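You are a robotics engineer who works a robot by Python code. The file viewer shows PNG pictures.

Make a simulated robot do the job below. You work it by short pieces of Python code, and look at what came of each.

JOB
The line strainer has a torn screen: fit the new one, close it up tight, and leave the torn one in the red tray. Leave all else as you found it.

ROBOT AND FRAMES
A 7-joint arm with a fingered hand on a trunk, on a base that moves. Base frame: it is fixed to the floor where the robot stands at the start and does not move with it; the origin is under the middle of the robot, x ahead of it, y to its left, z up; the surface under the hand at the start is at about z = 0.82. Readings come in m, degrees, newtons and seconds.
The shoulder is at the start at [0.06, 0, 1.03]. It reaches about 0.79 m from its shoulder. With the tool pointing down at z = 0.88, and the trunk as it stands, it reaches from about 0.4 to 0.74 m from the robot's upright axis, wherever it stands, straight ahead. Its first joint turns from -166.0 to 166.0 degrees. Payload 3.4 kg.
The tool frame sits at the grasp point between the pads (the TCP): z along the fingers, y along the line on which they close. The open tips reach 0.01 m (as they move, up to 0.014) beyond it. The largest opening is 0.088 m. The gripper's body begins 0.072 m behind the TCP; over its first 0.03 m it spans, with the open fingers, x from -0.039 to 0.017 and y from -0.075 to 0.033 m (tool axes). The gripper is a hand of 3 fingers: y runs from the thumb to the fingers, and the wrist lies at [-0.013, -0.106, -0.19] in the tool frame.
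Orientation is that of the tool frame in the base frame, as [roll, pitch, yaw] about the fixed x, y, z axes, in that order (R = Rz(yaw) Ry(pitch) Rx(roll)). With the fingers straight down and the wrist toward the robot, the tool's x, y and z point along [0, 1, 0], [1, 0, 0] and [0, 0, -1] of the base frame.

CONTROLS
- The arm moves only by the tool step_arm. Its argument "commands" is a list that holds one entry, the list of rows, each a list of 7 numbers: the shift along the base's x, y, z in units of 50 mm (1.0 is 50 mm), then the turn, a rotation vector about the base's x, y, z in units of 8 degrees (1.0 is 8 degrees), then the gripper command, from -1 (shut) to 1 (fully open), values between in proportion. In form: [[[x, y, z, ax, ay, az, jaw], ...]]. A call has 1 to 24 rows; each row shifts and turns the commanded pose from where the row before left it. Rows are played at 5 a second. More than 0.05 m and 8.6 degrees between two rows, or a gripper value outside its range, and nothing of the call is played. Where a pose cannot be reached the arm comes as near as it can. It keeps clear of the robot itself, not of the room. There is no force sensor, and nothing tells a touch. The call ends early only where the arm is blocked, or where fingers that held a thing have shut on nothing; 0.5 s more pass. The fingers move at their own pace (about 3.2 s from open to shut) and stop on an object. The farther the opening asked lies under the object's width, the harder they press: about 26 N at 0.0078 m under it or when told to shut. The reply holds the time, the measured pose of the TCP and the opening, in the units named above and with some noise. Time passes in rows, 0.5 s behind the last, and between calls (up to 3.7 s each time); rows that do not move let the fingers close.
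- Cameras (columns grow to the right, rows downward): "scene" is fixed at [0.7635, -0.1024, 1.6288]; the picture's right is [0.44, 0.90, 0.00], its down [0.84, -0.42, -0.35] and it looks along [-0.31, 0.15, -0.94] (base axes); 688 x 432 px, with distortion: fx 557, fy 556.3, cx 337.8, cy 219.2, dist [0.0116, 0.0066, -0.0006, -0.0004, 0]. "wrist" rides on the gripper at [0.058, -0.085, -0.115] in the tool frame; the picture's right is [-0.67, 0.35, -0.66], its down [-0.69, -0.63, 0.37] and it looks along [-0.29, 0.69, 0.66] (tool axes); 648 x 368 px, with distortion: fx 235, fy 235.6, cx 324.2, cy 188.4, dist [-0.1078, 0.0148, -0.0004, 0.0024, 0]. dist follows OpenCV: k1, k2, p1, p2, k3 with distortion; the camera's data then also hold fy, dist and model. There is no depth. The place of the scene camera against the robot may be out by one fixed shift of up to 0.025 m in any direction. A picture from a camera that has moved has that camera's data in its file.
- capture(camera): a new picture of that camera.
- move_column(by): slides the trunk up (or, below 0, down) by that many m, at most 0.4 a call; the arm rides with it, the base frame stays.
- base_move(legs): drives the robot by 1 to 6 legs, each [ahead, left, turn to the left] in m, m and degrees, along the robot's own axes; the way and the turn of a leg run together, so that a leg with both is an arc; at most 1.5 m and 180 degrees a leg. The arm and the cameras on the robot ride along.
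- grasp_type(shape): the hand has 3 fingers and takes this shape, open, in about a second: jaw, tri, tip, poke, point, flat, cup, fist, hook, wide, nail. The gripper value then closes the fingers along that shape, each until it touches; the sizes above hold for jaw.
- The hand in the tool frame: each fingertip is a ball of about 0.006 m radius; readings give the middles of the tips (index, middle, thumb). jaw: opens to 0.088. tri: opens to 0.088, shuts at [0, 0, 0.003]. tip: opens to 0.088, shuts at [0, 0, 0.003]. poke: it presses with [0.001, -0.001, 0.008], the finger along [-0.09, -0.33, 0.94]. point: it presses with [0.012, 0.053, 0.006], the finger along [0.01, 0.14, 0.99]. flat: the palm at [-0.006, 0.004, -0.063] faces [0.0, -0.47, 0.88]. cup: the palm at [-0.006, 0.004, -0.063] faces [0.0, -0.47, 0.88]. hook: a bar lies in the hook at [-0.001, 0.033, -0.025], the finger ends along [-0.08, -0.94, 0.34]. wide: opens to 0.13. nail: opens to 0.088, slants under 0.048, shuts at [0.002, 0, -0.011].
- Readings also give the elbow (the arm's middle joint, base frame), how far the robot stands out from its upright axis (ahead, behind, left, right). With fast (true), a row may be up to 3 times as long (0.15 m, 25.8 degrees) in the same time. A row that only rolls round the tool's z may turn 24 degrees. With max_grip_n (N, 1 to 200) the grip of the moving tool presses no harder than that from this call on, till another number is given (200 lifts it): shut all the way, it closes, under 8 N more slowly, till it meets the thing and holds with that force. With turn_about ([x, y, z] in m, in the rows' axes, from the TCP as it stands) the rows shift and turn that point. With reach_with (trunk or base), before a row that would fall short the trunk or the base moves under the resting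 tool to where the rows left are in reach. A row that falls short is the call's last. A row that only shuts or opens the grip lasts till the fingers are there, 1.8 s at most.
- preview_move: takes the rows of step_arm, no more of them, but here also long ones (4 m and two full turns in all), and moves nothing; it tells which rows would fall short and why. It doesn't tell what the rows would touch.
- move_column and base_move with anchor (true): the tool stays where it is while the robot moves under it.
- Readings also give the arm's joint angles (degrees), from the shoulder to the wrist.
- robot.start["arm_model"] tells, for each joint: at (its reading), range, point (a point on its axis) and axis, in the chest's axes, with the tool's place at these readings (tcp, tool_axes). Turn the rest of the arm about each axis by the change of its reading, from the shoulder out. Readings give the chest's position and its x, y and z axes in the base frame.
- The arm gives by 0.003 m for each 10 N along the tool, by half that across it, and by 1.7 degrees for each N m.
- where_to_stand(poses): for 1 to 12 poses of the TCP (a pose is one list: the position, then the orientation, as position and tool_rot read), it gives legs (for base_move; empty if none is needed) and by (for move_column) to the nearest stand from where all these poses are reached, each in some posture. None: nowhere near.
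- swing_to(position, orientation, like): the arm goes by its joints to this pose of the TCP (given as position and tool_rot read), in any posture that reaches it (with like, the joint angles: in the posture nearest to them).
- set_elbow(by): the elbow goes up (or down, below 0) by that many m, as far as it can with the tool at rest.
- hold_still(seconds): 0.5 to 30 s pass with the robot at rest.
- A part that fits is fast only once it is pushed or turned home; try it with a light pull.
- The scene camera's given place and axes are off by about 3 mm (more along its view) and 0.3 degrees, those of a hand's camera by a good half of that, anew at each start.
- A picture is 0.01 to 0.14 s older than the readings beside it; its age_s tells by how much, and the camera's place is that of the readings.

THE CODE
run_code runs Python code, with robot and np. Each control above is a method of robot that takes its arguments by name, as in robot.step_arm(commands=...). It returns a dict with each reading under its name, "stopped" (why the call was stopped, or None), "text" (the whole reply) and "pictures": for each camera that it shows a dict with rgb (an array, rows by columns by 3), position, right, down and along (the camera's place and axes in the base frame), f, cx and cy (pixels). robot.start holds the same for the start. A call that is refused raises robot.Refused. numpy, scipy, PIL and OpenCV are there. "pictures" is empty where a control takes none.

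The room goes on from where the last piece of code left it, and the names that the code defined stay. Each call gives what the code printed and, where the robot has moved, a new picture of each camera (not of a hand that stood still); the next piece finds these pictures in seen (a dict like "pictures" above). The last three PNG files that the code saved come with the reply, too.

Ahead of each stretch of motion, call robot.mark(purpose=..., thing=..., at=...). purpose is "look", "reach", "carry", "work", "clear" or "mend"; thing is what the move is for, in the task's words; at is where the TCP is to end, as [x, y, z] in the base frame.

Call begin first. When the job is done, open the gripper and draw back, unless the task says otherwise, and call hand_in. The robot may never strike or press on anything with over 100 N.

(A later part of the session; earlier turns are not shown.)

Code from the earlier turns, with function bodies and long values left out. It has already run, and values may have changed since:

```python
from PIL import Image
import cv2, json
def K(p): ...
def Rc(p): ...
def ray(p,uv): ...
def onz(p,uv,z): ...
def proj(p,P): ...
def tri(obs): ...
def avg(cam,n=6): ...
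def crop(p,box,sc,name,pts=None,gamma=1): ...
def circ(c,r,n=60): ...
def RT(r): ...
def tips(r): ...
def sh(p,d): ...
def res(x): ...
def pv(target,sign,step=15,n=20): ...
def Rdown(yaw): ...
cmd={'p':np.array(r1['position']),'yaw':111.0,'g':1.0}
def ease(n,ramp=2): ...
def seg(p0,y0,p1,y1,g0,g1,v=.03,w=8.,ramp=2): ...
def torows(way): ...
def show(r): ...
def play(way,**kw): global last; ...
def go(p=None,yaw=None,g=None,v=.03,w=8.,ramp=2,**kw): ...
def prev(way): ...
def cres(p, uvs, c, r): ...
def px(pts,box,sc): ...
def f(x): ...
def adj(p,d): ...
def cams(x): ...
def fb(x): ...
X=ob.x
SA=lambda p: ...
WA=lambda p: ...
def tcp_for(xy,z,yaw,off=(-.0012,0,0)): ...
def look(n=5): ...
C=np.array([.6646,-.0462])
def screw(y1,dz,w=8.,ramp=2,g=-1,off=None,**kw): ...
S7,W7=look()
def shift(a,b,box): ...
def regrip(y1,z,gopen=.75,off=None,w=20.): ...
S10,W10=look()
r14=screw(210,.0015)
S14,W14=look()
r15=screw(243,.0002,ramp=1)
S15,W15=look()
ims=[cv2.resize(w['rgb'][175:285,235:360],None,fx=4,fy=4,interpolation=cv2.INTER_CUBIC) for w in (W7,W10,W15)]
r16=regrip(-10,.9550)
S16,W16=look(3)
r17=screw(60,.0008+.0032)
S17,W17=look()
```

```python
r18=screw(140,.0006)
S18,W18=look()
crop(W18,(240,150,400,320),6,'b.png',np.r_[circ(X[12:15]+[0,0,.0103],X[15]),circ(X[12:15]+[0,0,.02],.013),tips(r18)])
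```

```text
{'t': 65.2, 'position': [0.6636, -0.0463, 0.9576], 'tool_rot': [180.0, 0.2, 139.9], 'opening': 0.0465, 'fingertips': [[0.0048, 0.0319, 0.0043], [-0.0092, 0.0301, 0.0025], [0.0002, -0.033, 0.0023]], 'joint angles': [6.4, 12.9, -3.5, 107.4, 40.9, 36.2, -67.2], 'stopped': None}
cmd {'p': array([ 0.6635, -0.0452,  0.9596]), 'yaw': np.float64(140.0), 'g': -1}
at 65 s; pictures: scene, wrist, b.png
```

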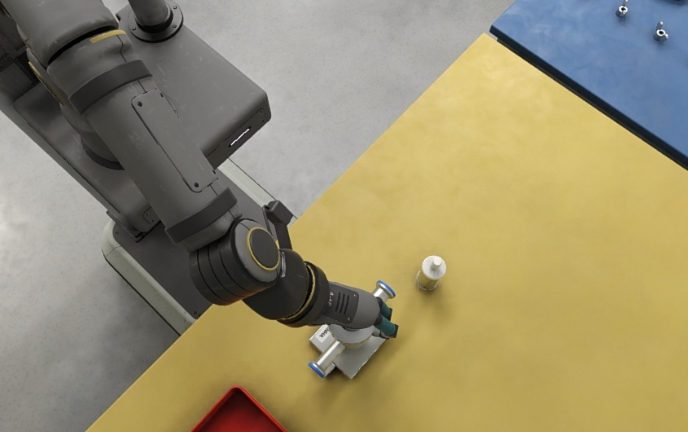

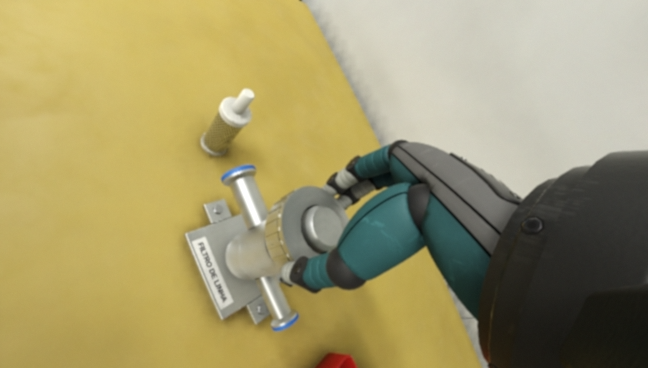

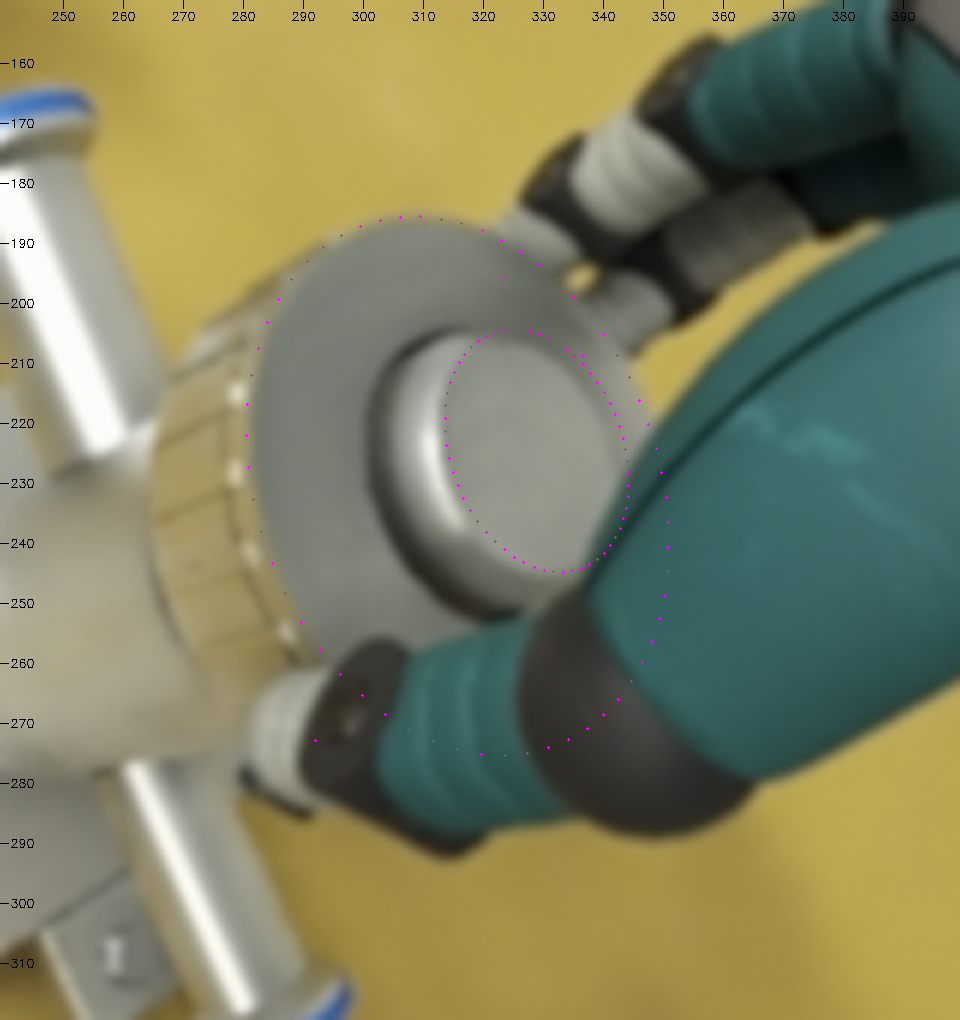

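```python
r19=go(cmd['p']+[0,0,.004],v=.002,ramp=0)
S19,W19=look()
print('pipe',shift(W18,W19,(185,200,250,320)),'cap',shift(W18,W19,(279,182,300,255)),'dome',shift(W18,W19,(308,212,330,243)))
crop(W19,(240,150,400,320),6,'b.png',np.r_[circ(X[12:15]+[0,0,.0143],X[15]),circ(X[12:15]+[0,0,.02],.013),tips(r19)])
```

```text
{'t': 66.2, 'position': [0.6637, -0.0444, 0.9623], 'tool_rot': [180.0, 0.1, 139.9], 'opening': 0.0465, 'fingertips': [[0.0048, 0.0319, 0.0043], [-0.0092, 0.0301, 0.0025], [0.0002, -0.033, 0.0023]], 'joint angles': [6.2, 12.7, -3.6, 107.1, 40.4, 36.6, -66.5], 'stopped': None}
cmd {'p': array([ 0.6635, -0.0452,  0.9636]), 'yaw': np.float64(140.0), 'g': np.float64(-1.0)}
pipe (array([-0.69,  1.  ]), 0.984) cap (array([0.07, 0.19]), 0.986) dome (array([-2.01,  1.91]), 0.858)
at 66 s; pictures: scene, wrist, b.png
```

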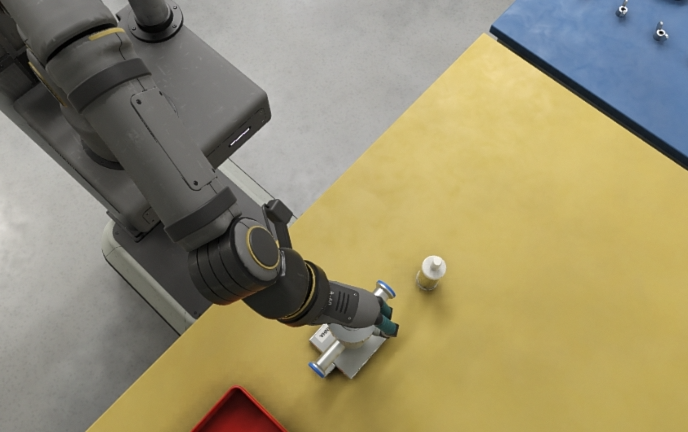

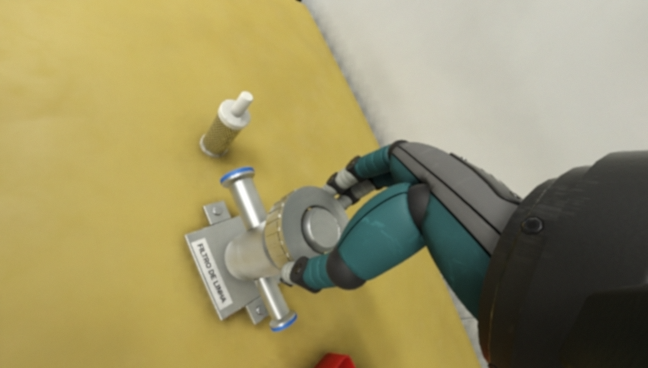

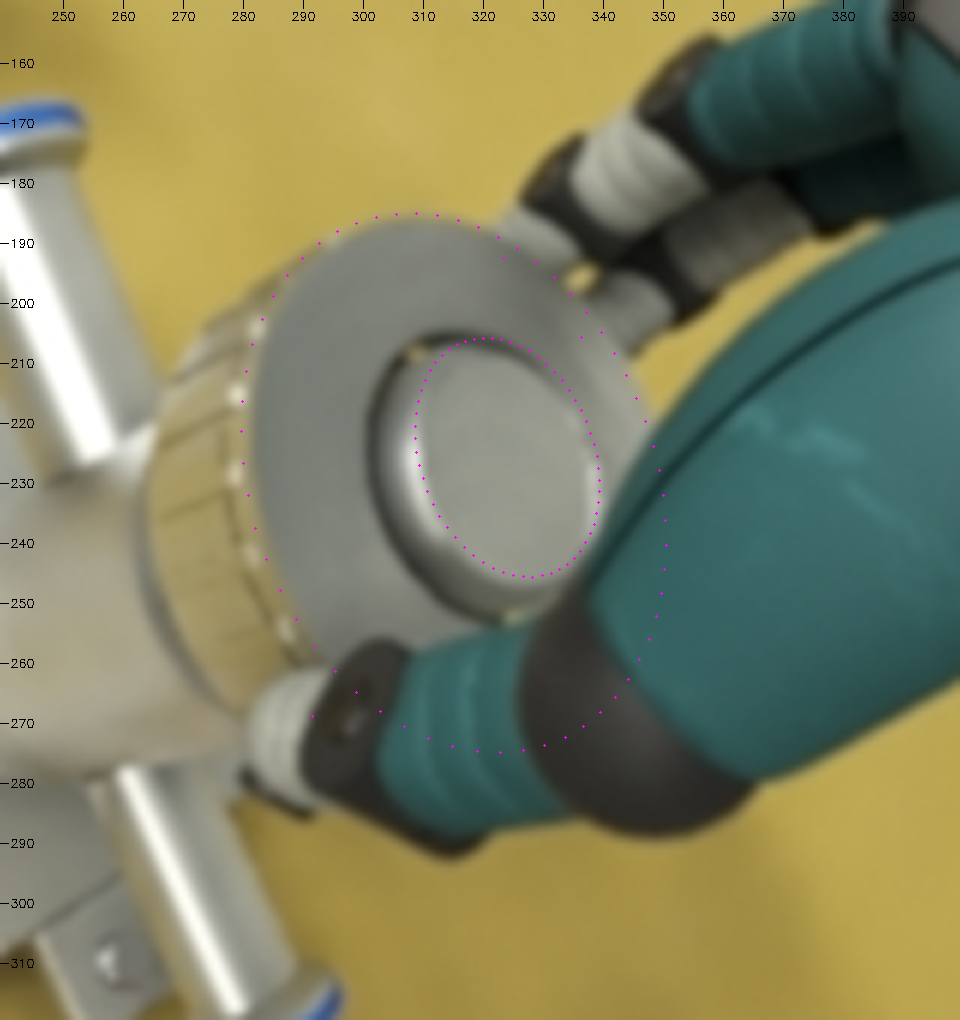

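```python
cmd['p']=cmd['p']+[0,0,-.001]
from scipy.interpolate import interp1d
def path(pts,yaw1=None,g1=None,v=.03,w=8.,rad=.03,ramp=3,yaw_span=(0,1),g_span=(0,1)):
    # polyline with rounded corners, eased
    P=[cmd['p']]+[np.array(p,float) for p in pts];D=[P[0]]
    for a,b,c_ in zip(P[:-2],P[1:-1],P[2:]):
        ra=min(rad,np.linalg.norm(b-a)*.5);rb=min(rad,np.linalg.norm(c_-b)*.5)
        A=b+(a-b)/np.linalg.norm(a-b)*ra;B=b+(c_-b)/np.linalg.norm(c_-b)*rb
        D+=[(1-t)**2*A+2*t*(1-t)*b+t*t*B for t in np.linspace(0,1,15)]
    D.append(P[-1]);D=np.array(D);sl=np.r_[0,np.cumsum(np.linalg.norm(np.diff(D,axis=0),axis=1)+1e-9)]
    y0,g0=cmd['yaw'],cmd['g'];yaw1=y0 if yaw1 is None else yaw1;g1=g0 if g1 is None else g1
    fr=lambda e,sp:np.clip((e-sp[0])/(sp[1]-sp[0]),0,1)
    n=1
    while True:
        e=ease(n,ramp)
        if np.diff(np.r_[0,e]).max()*sl[-1]<=v and np.diff(np.r_[0,fr(e,yaw_span)]).max()*abs(yaw1-y0)<=w: break
        n+=1
    f=interp1d(sl/sl[-1],D,axis=0)
    return [(f(min(t,1)),y0+(yaw1-y0)*fr(t,yaw_span),g0+(g1-g0)*fr(t,g_span)) for t in e]
NUT=np.array([.514,.115])
robot.mark(purpose="carry",thing="line strainer's nut",at=[*NUT,.836])
x,y,_=cmd['p']
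way=path([[x,y,1.02],[*NUT,1.0],[*NUT,.87]],yaw1=125,rad=.025,yaw_span=(.15,.9))
prev(way);print(len(way))
r20=play(way)
S20,W20=look()
crop(S20,(300,270,405,385),9,'a.png')
crop(W20,(220,150,400,320),6,'b.png')
```

```text
every row is in reach
16
{'t': 69.9, 'position': [0.5152, 0.1142, 0.8694], 'tool_rot': [-179.9, -0.2, 125.3], 'opening': 0.0464, 'fingertips': [[0.0044, 0.0308, 0.0041], [-0.0092, 0.0301, 0.0025], [0.0002, -0.033, 0.0023]], 'joint angles': [-28.1, 13.8, 2.4, 125.7, -64.4, 11.0, 76.7], 'stopped': None}
cmd {'p': array([0.514, 0.115, 0.87 ]), 'yaw': np.float64(125.0), 'g': np.float64(-1.0)}
at 70 s; pictures: scene, wrist, a.png, b.png
```

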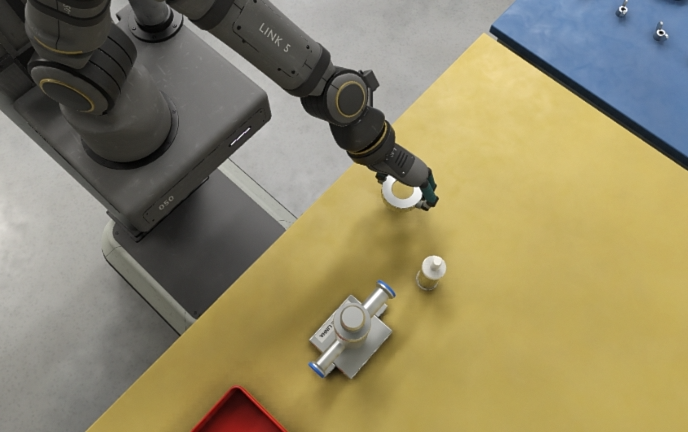

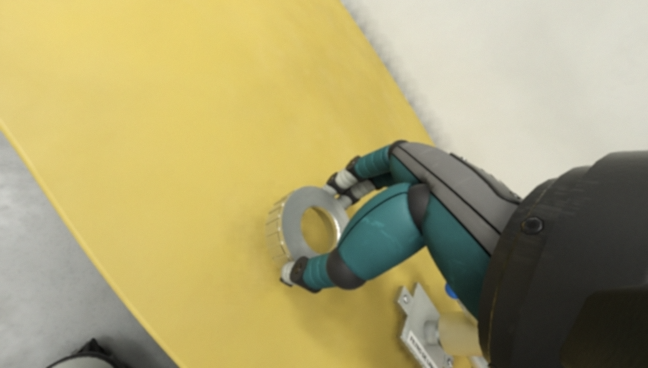

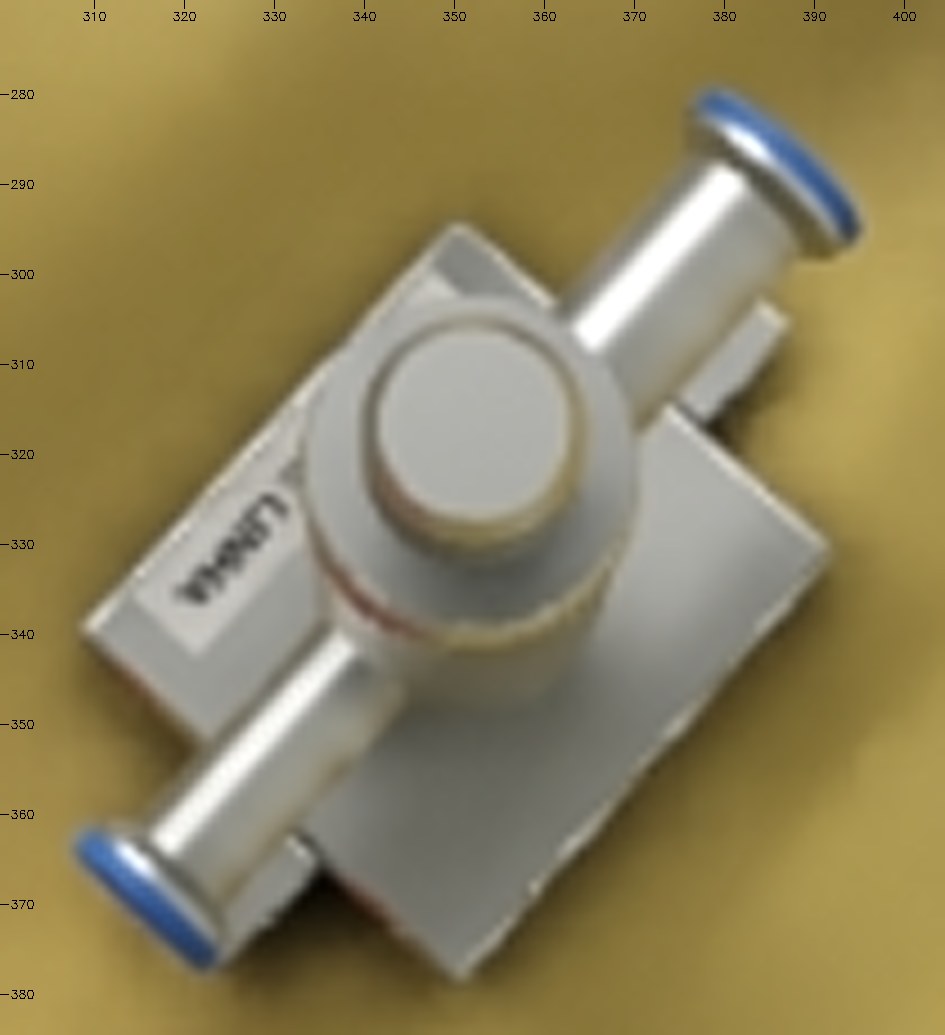

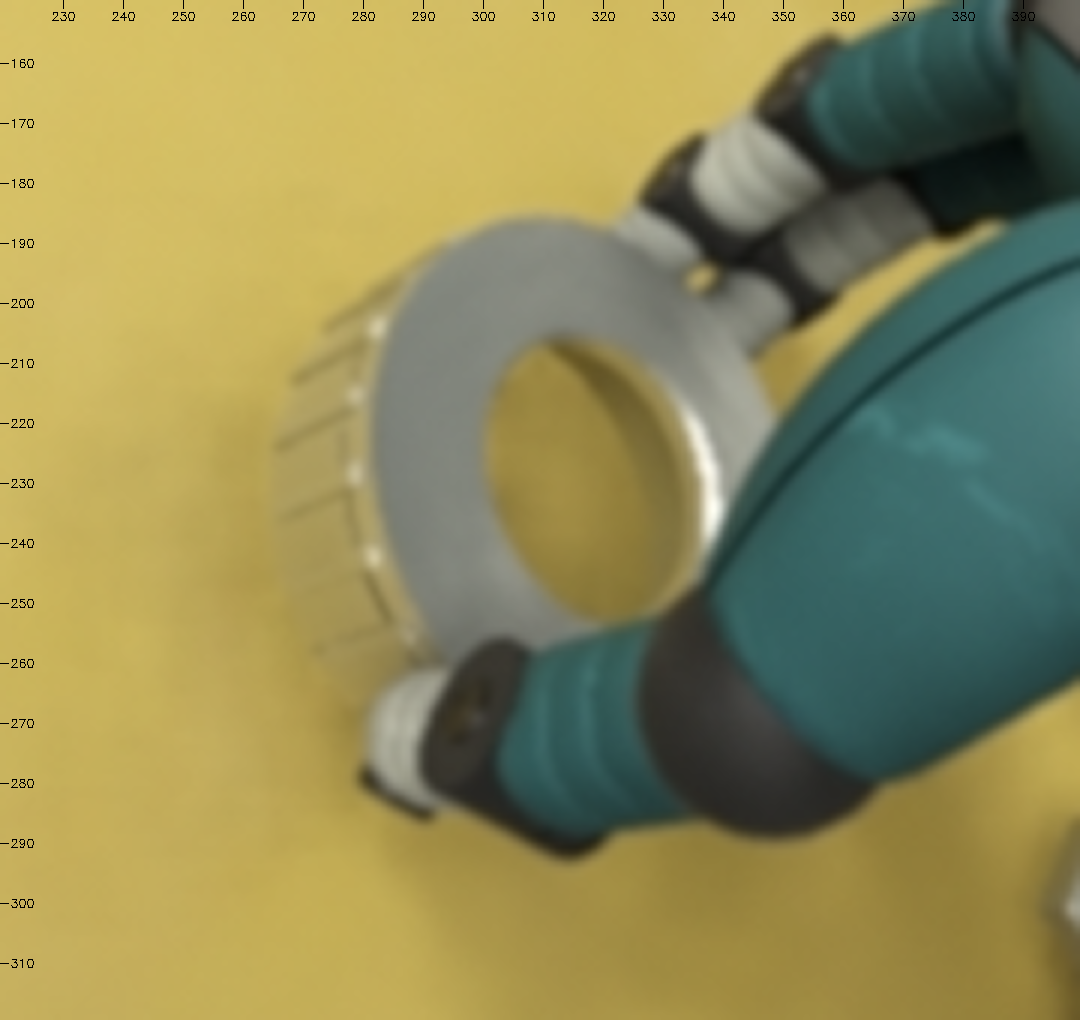

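```python
r21=go([*NUT,.835],v=.01,ramp=2)
S21,W21=look()
print('cap',shift(W20,W21,(279,182,320,255)))
crop(W21,(220,150,400,320),6,'b.png')
```

```text
{'t': 71.8, 'position': [0.5139, 0.1147, 0.8364], 'tool_rot': [-180.0, -0.2, 125.3], 'opening': 0.0456, 'fingertips': [[0.0044, 0.0308, 0.0041], [-0.009, 0.0318, 0.0029], [-0.0005, -0.0327, 0.0023]], 'joint angles': [-38.1, 19.6, -8.0, 126.0, -98.0, 7.5, 112.8], 'stopped': None}
cmd {'p': array([0.514, 0.115, 0.835]), 'yaw': np.float64(125.0), 'g': np.float64(-1.0)}
cap (array([0.77, 0.69]), 0.528)
at 72 s; pictures: scene, wrist, b.png
```

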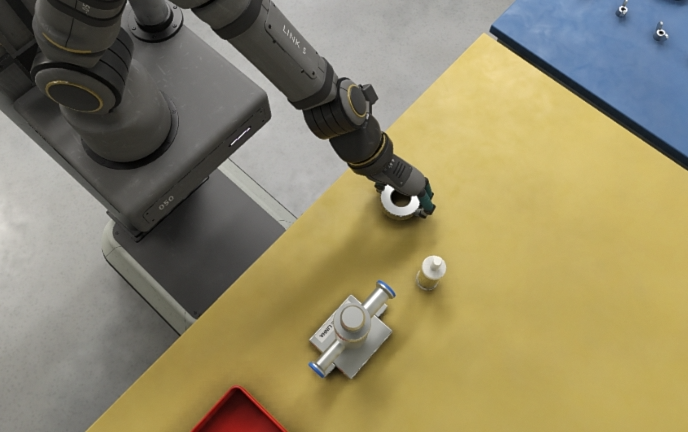

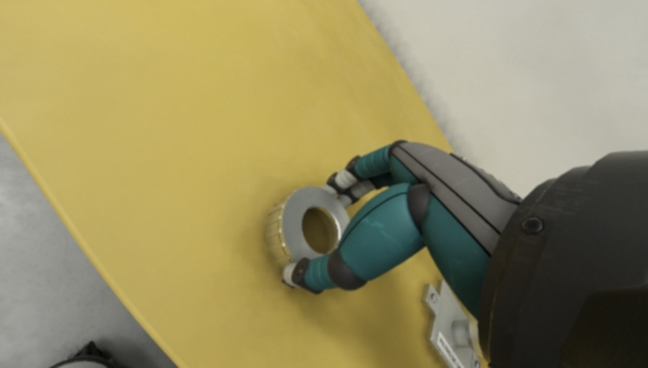

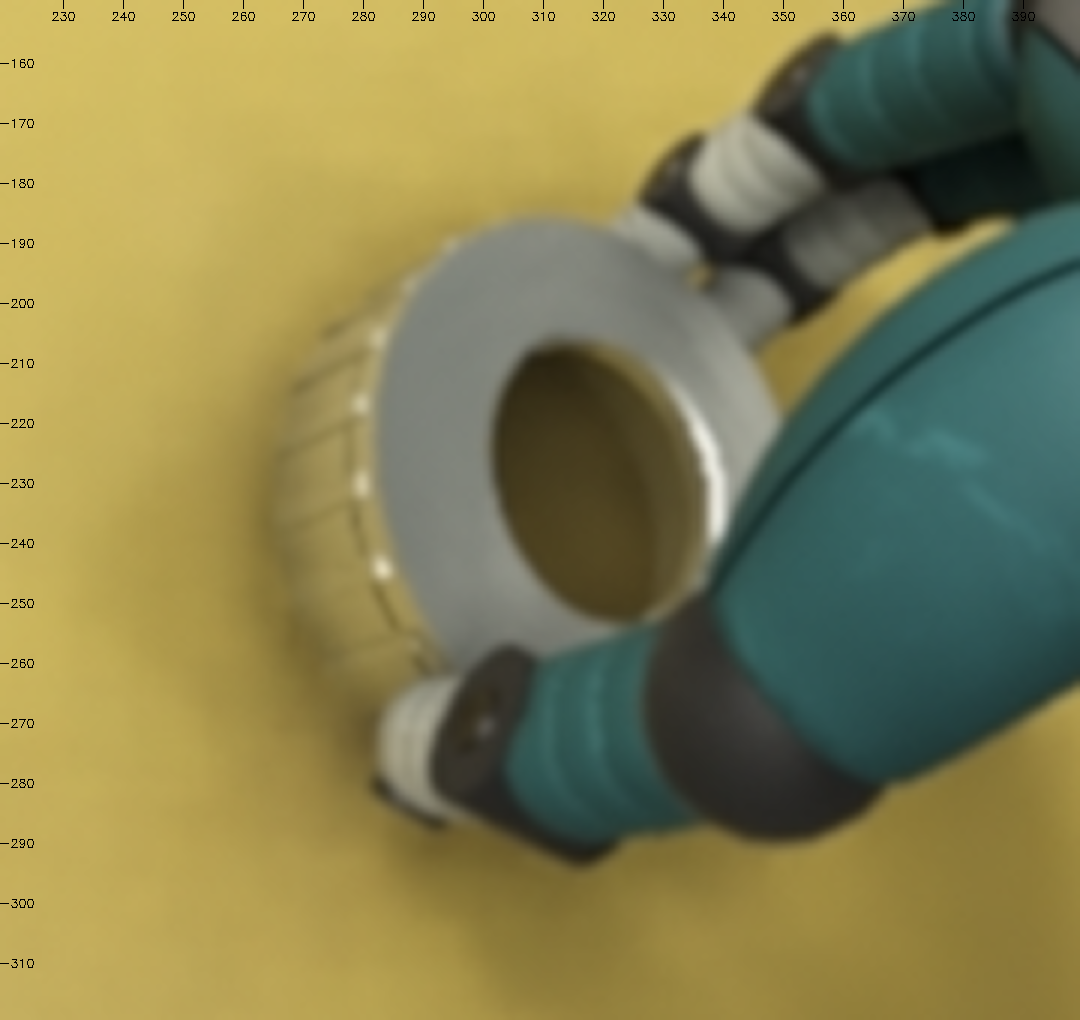

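```python
robot.mark(purpose="clear",thing="line strainer's nut",at=[*NUT,.8365])
p=np.array([*NUT,.836])
play([(p,125,.7),(p,125,.8)])
S22,W22=look(4);r22=last
OFFD=(-.0015,0,0)
pd=tcp_for(C,.9615,125,OFFD)
robot.mark(purpose="reach",thing="line strainer's cover",at=list(pd))
way=path([[*NUT,.97],[pd[0]-.02,pd[1]+.02,1.02],[pd[0],pd[1],1.0],[pd[0],pd[1],.985]],g1=.3,rad=.05,g_span=(.25,.9))
prev(way)
r23=play(way)
S23,W23=look()
crop(W23,(220,150,400,320),6,'a.png',np.r_[circ([*C,.945],.0225),circ([*C,.9704],.013),tips(r23)])
crop(S23,(350,160,460,300),7,'b.png',circ([*NUT,.841],.03))
```

```text
{'t': 73.3, 'position': [0.5139, 0.1154, 0.8348], 'tool_rot': [-179.9, -0.2, 125.3], 'opening': 0.0777, 'fingertips': [[0.0044, 0.0455, 0.0025], [-0.0089, 0.0464, 0.0042], [-0.0009, -0.0467, 0.0028]], 'joint angles': [-38.1, 19.7, -8.0, 126.0, -97.7, 7.4, 112.6], 'stopped': None}
cmd {'p': array([0.514, 0.115, 0.836]), 'yaw': 125, 'g': 0.8}
every row is in reach
{'t': 77.0, 'position': [0.6651, -0.0478, 0.9862], 'tool_rot': [179.9, -0.1, 125.0], 'opening': 0.0609, 'fingertips': [[0.0054, 0.0337, 0.0041], [-0.0088, 0.0352, 0.0039], [0.0001, -0.0355, 0.0033]], 'joint angles': [2.2, 7.7, -4.3, 108.8, 25.6, 30.7, -38.7], 'stopped': None}
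cmd {'p': array([ 0.6637, -0.045 ,  0.985 ]), 'yaw': np.float64(125.0), 'g': np.float64(0.30000000000000004)}
at 77 s; pictures: scene, wrist, a.png, b.png
```

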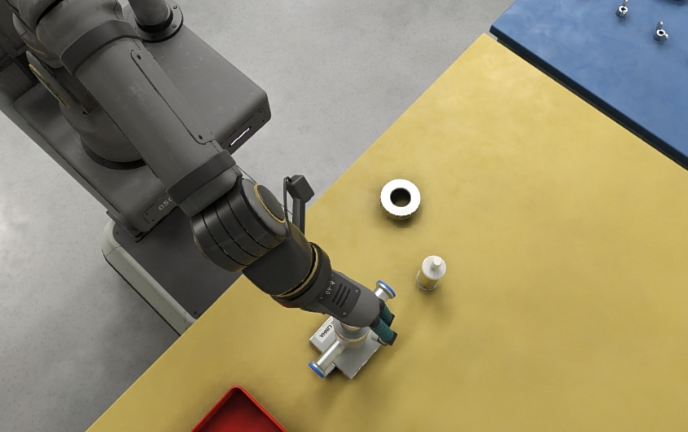

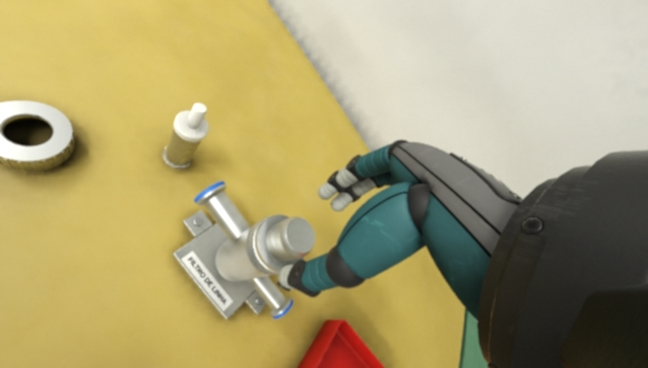

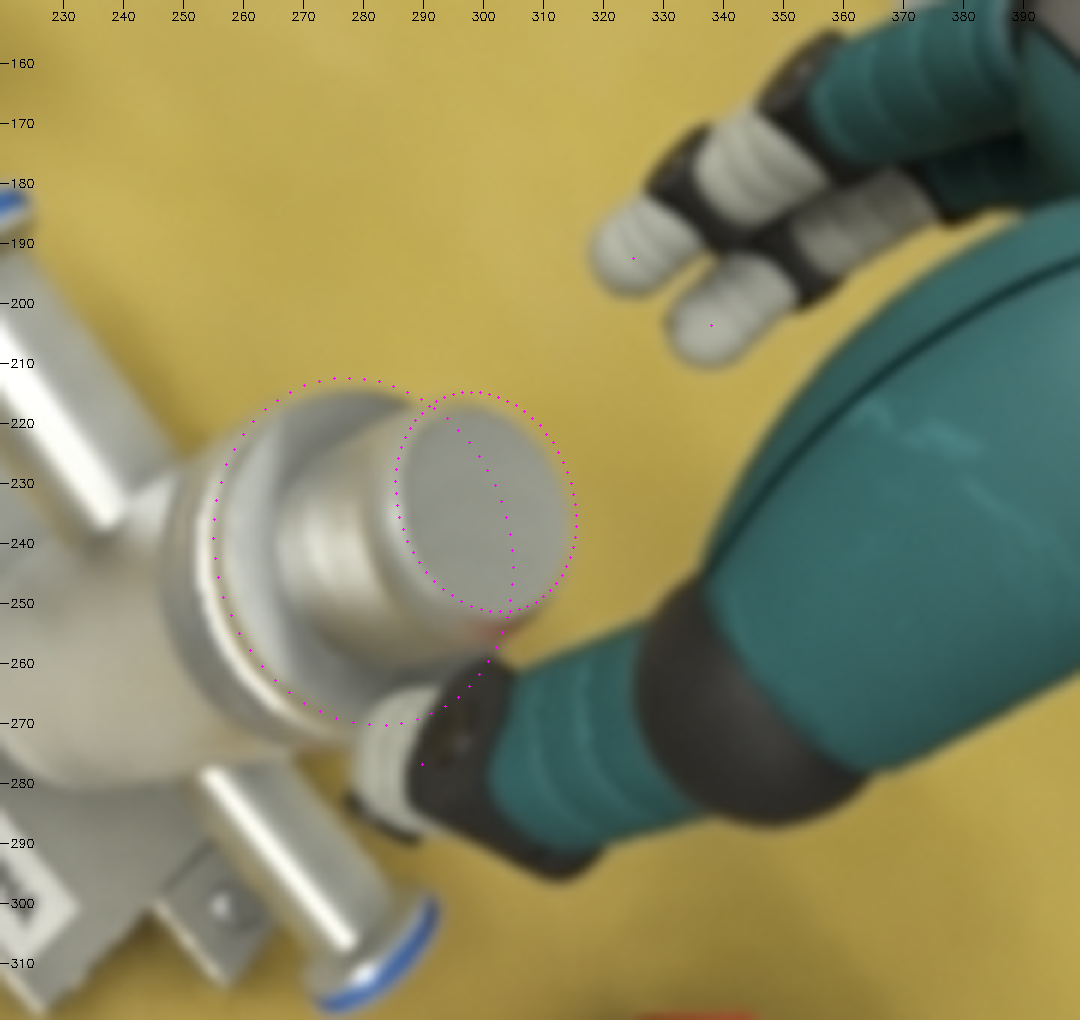

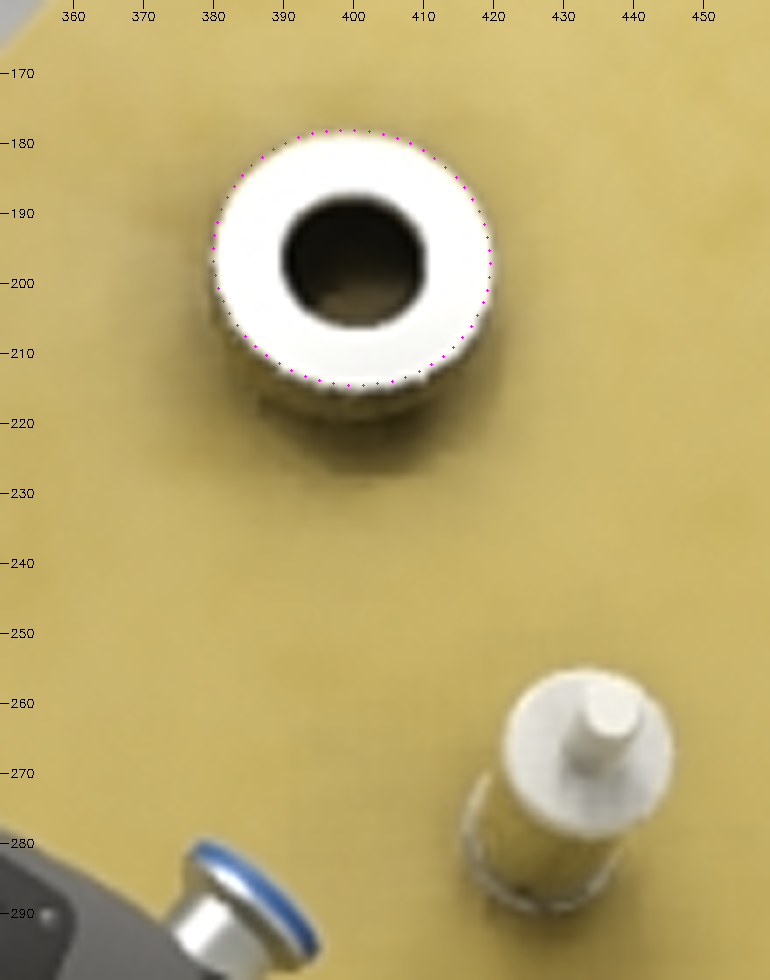

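```python
pd=tcp_for(C,.9620,125,OFFD)
r24=go(pd,g=0.0,v=.008)
S24,W24=look(4)
r25=play([(pd,125,-1)])
S25,W25=look(4)
crop(W24,(240,150,400,320),6,'a.png',np.r_[circ([*C,.945],.0225),circ([*C,.9704],.013),tips(r24)])
crop(W25,(240,150,400,320),6,'b.png',np.r_[circ([*C,.945],.0225),circ([*C,.9704],.013),tips(r25)])
```

```text
{'t': 78.5, 'position': [0.6634, -0.0446, 0.9619], 'tool_rot': [179.9, 0.0, 125.0], 'opening': 0.043, 'fingertips': [[0.0055, 0.0269, 0.0039], [-0.0091, 0.028, 0.0031], [0.0, -0.0271, 0.0026]], 'joint angles': [2.9, 9.6, -3.4, 111.1, 28.7, 26.8, -42.2], 'stopped': None}
cmd {'p': array([ 0.6637, -0.045 ,  0.962 ]), 'yaw': np.float64(125.0), 'g': np.float64(0.0)}
{'t': 80.4, 'position': [0.6634, -0.0444, 0.9617], 'tool_rot': [179.9, -0.1, 125.0], 'opening': 0.02, 'fingertips': [[0.0055, 0.016, 0.0029], [-0.0105, 0.016, 0.0029], [-0.0001, -0.0183, 0.0021]], 'joint angles': [3.0, 9.6, -3.3, 111.1, 28.8, 26.8, -42.2], 'stopped': None}
cmd {'p': array([ 0.6637, -0.045 ,  0.962 ]), 'yaw': 125, 'g': -1}
at 80 s; pictures: scene, wrist, a.png, b.png
```

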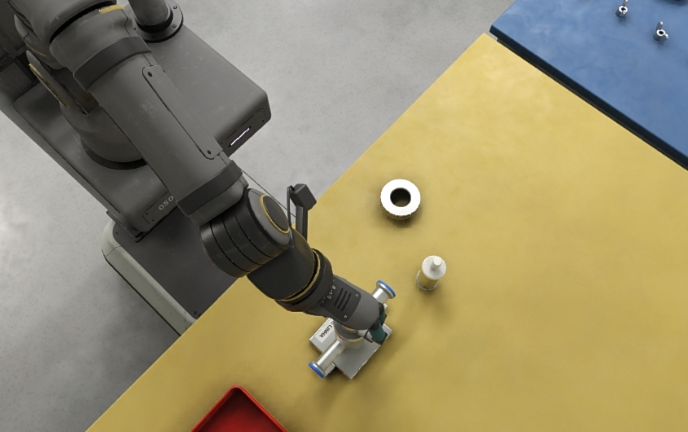

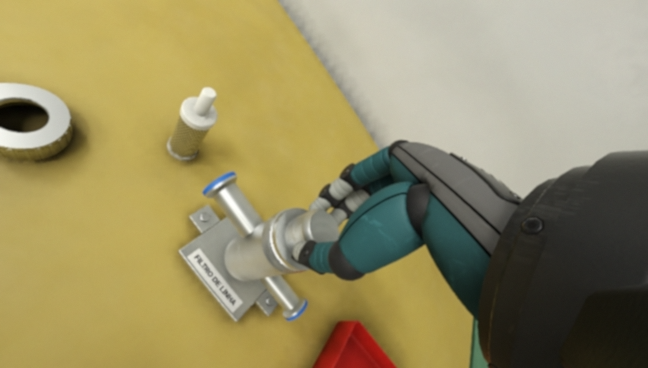

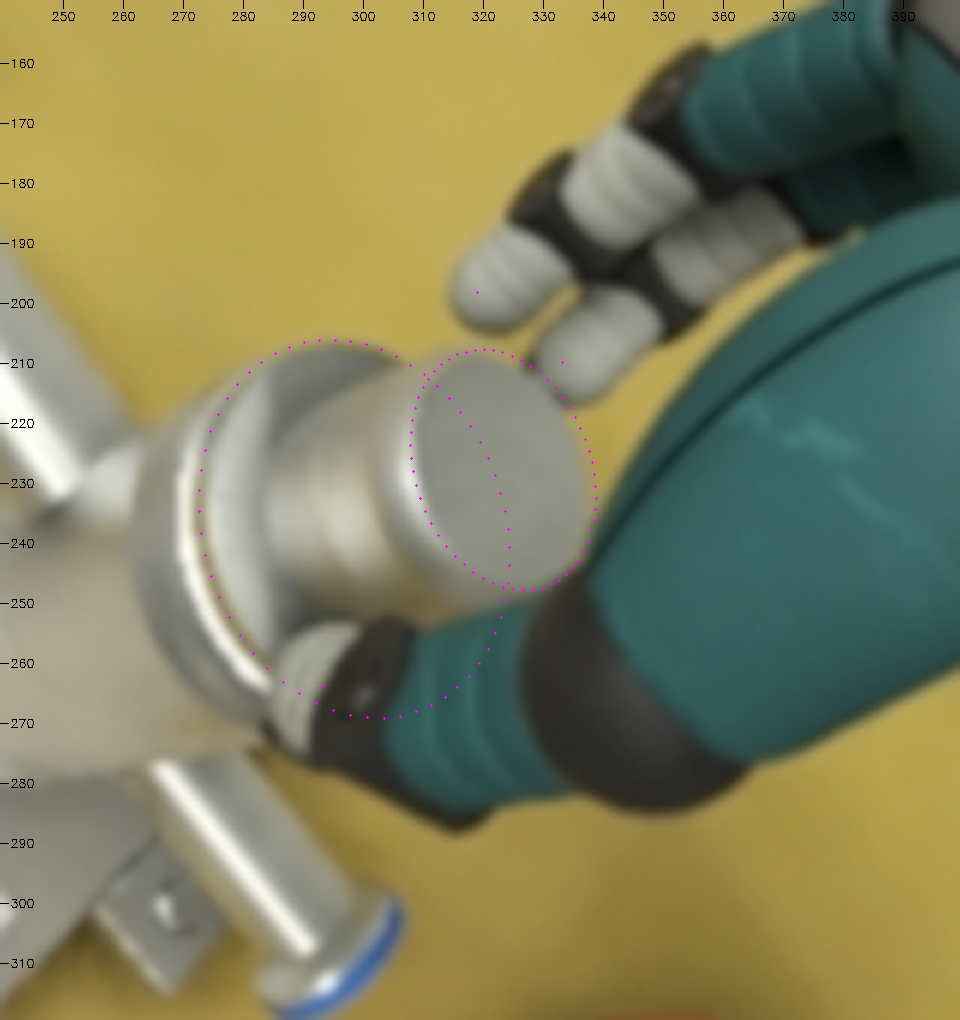

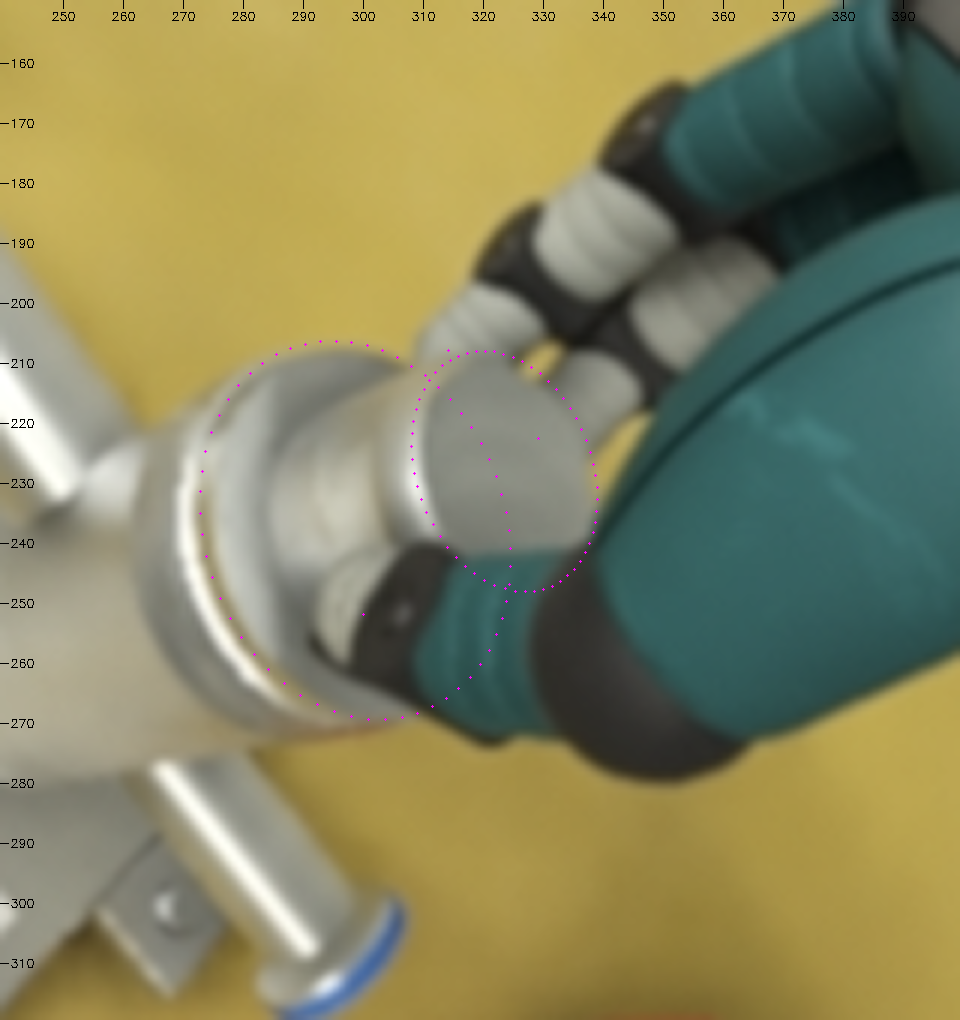

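```python
COV=np.array([.537,.027])
robot.mark(purpose="carry",thing="line strainer's cover",at=[*COV,.85])
way=[(pd+[0,0,dz],125,-1) for dz in (.002,.005,.009,.015,.022,.03,.038,.044,.047)]
r26=play(way)
S26,W26=look()
crop(W26,(200,170,370,330),6,'b.png')
```

```text
{'t': 82.8, 'position': [0.6638, -0.0461, 1.0101], 'tool_rot': [179.9, -0.1, 125.0], 'opening': 0.0167, 'fingertips': [[0.0099, 0.0102, 0.0024], [-0.0097, 0.0188, 0.0036], [0.0002, -0.0162, 0.0035]], 'joint angles': [1.7, 6.1, -4.7, 106.1, 22.6, 34.5, -35.2], 'stopped': None}
cmd {'p': array([ 0.6637, -0.045 ,  1.009 ]), 'yaw': 125, 'g': -1}
at 83 s; pictures: scene, wrist, b.png
```

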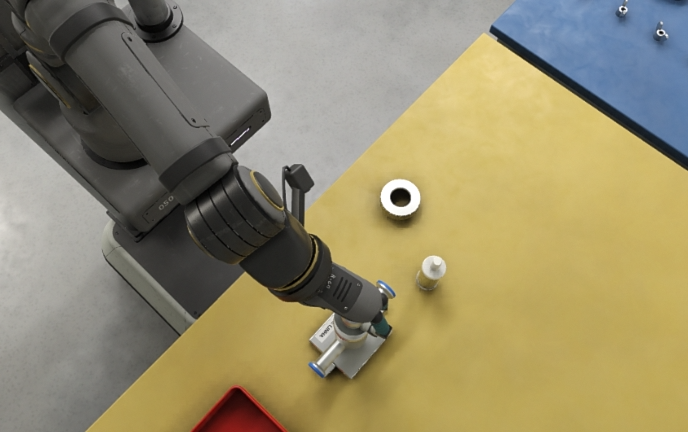

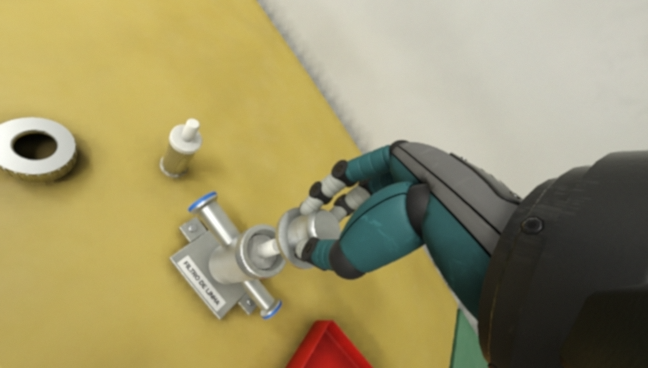

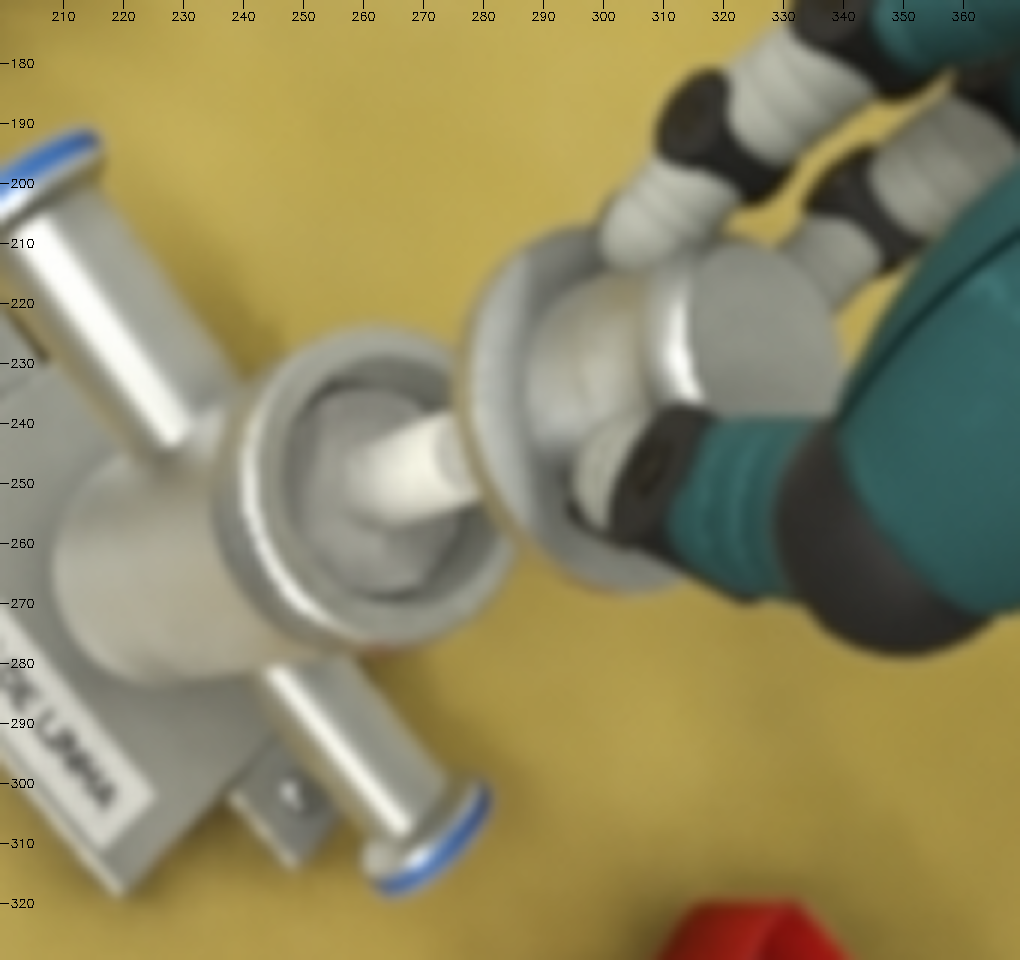

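```python
way=path([[COV[0]+.005,COV[1],1.012],[*COV,.856]],rad=.05,v=.025)
prev(way)
r27=play(way,max_grip_n=10)
S27,W27=look()
crop(W27,(220,170,390,330),6,'b.png')
crop(S27,(300,180,420,300),8,'a.png')
```

```text
every row is in reach
{'t': 83.8, 'position': [0.6512, -0.0382, 1.0085], 'tool_rot': [179.9, 0.0, 124.9], 'opening': 0.0, 'fingertips': [[0.0044, 0.0049, 0.0023], [-0.0088, 0.004, 0.0024], [0.0, -0.0047, 0.0016]], 'joint angles': [0.4, 3.7, -4.1, 109.1, 20.8, 33.3, -32.4], 'stopped': 'stopped in row 2: the held thing left the tool; the commanded pose is now the measured one'}
t: 83.8
position: [0.6512, -0.0382, 1.0085]
tool_rot: [179.9, 0.0, 124.9]
opening: 0.0
shape: jaw
fingertips: [[0.0044, 0.0049, 0.0023], [-0.0088, 0.004, 0.0024], [0.0, -0.0047, 0.0016]]
joint angles: [0.4, 3.7, -4.1, 109.1, 20.8, 33.3, -32.4]
elbow: [0.2837, -0.1949, 1.2882]
joints allow a turn about the tool's z of: [10.0, -120.0]
trunk travel left (down, up): [-0.503, 0.087]
robot x, y, heading: [0.1797, -0.2326, 20.7]
stands out: [0.551, 0.247, 0.273, 0.28]
chest position: [0.1787, -0.2322, 1.0295]
chest axes: [[0.9336, 0.3582, 0.0003], [-0.3582, 0.9336, -0.0005], [-0.0005, 0.0004, 1.0]]
stopped in row 2: the held thing left the tool; the commanded pose is now the measured one
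Traceback (most recent call last):
  File "code33", line 4, in <module>
    r27=play(way,max_grip_n=10)
  File "code9", line 29, in play
    print(r['text']); raise RuntimeError('stopped')
                      ^^^^^^^^^^^^^^^^^^^^^^^^^^^^^
RuntimeError: stopped
at 84 s; pictures: scene, wrist
```

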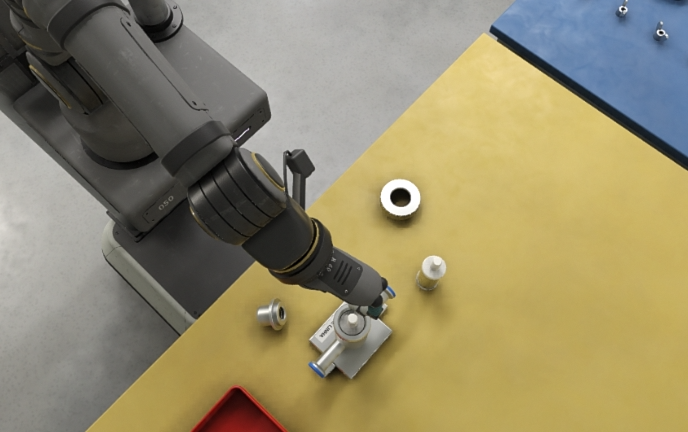

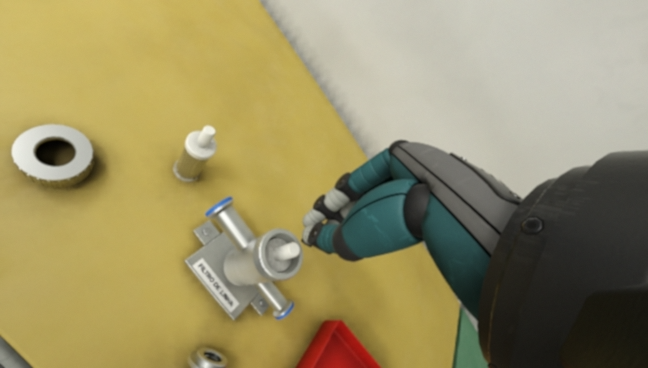

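```python
cmd.update(p=np.array(last['position']),yaw=124.9,g=-1)
r27=last
prevS=seen['scene']
S27,W27=look(8)
crop(prevS,(245,290,300,345),16,'a.png')
crop(S27,(245,290,300,345),16,'b.png')
crop(S27,(0,0,688,432),2,'c.png')
```

```text
at 88 s; pictures: a.png, b.png, c.png
```

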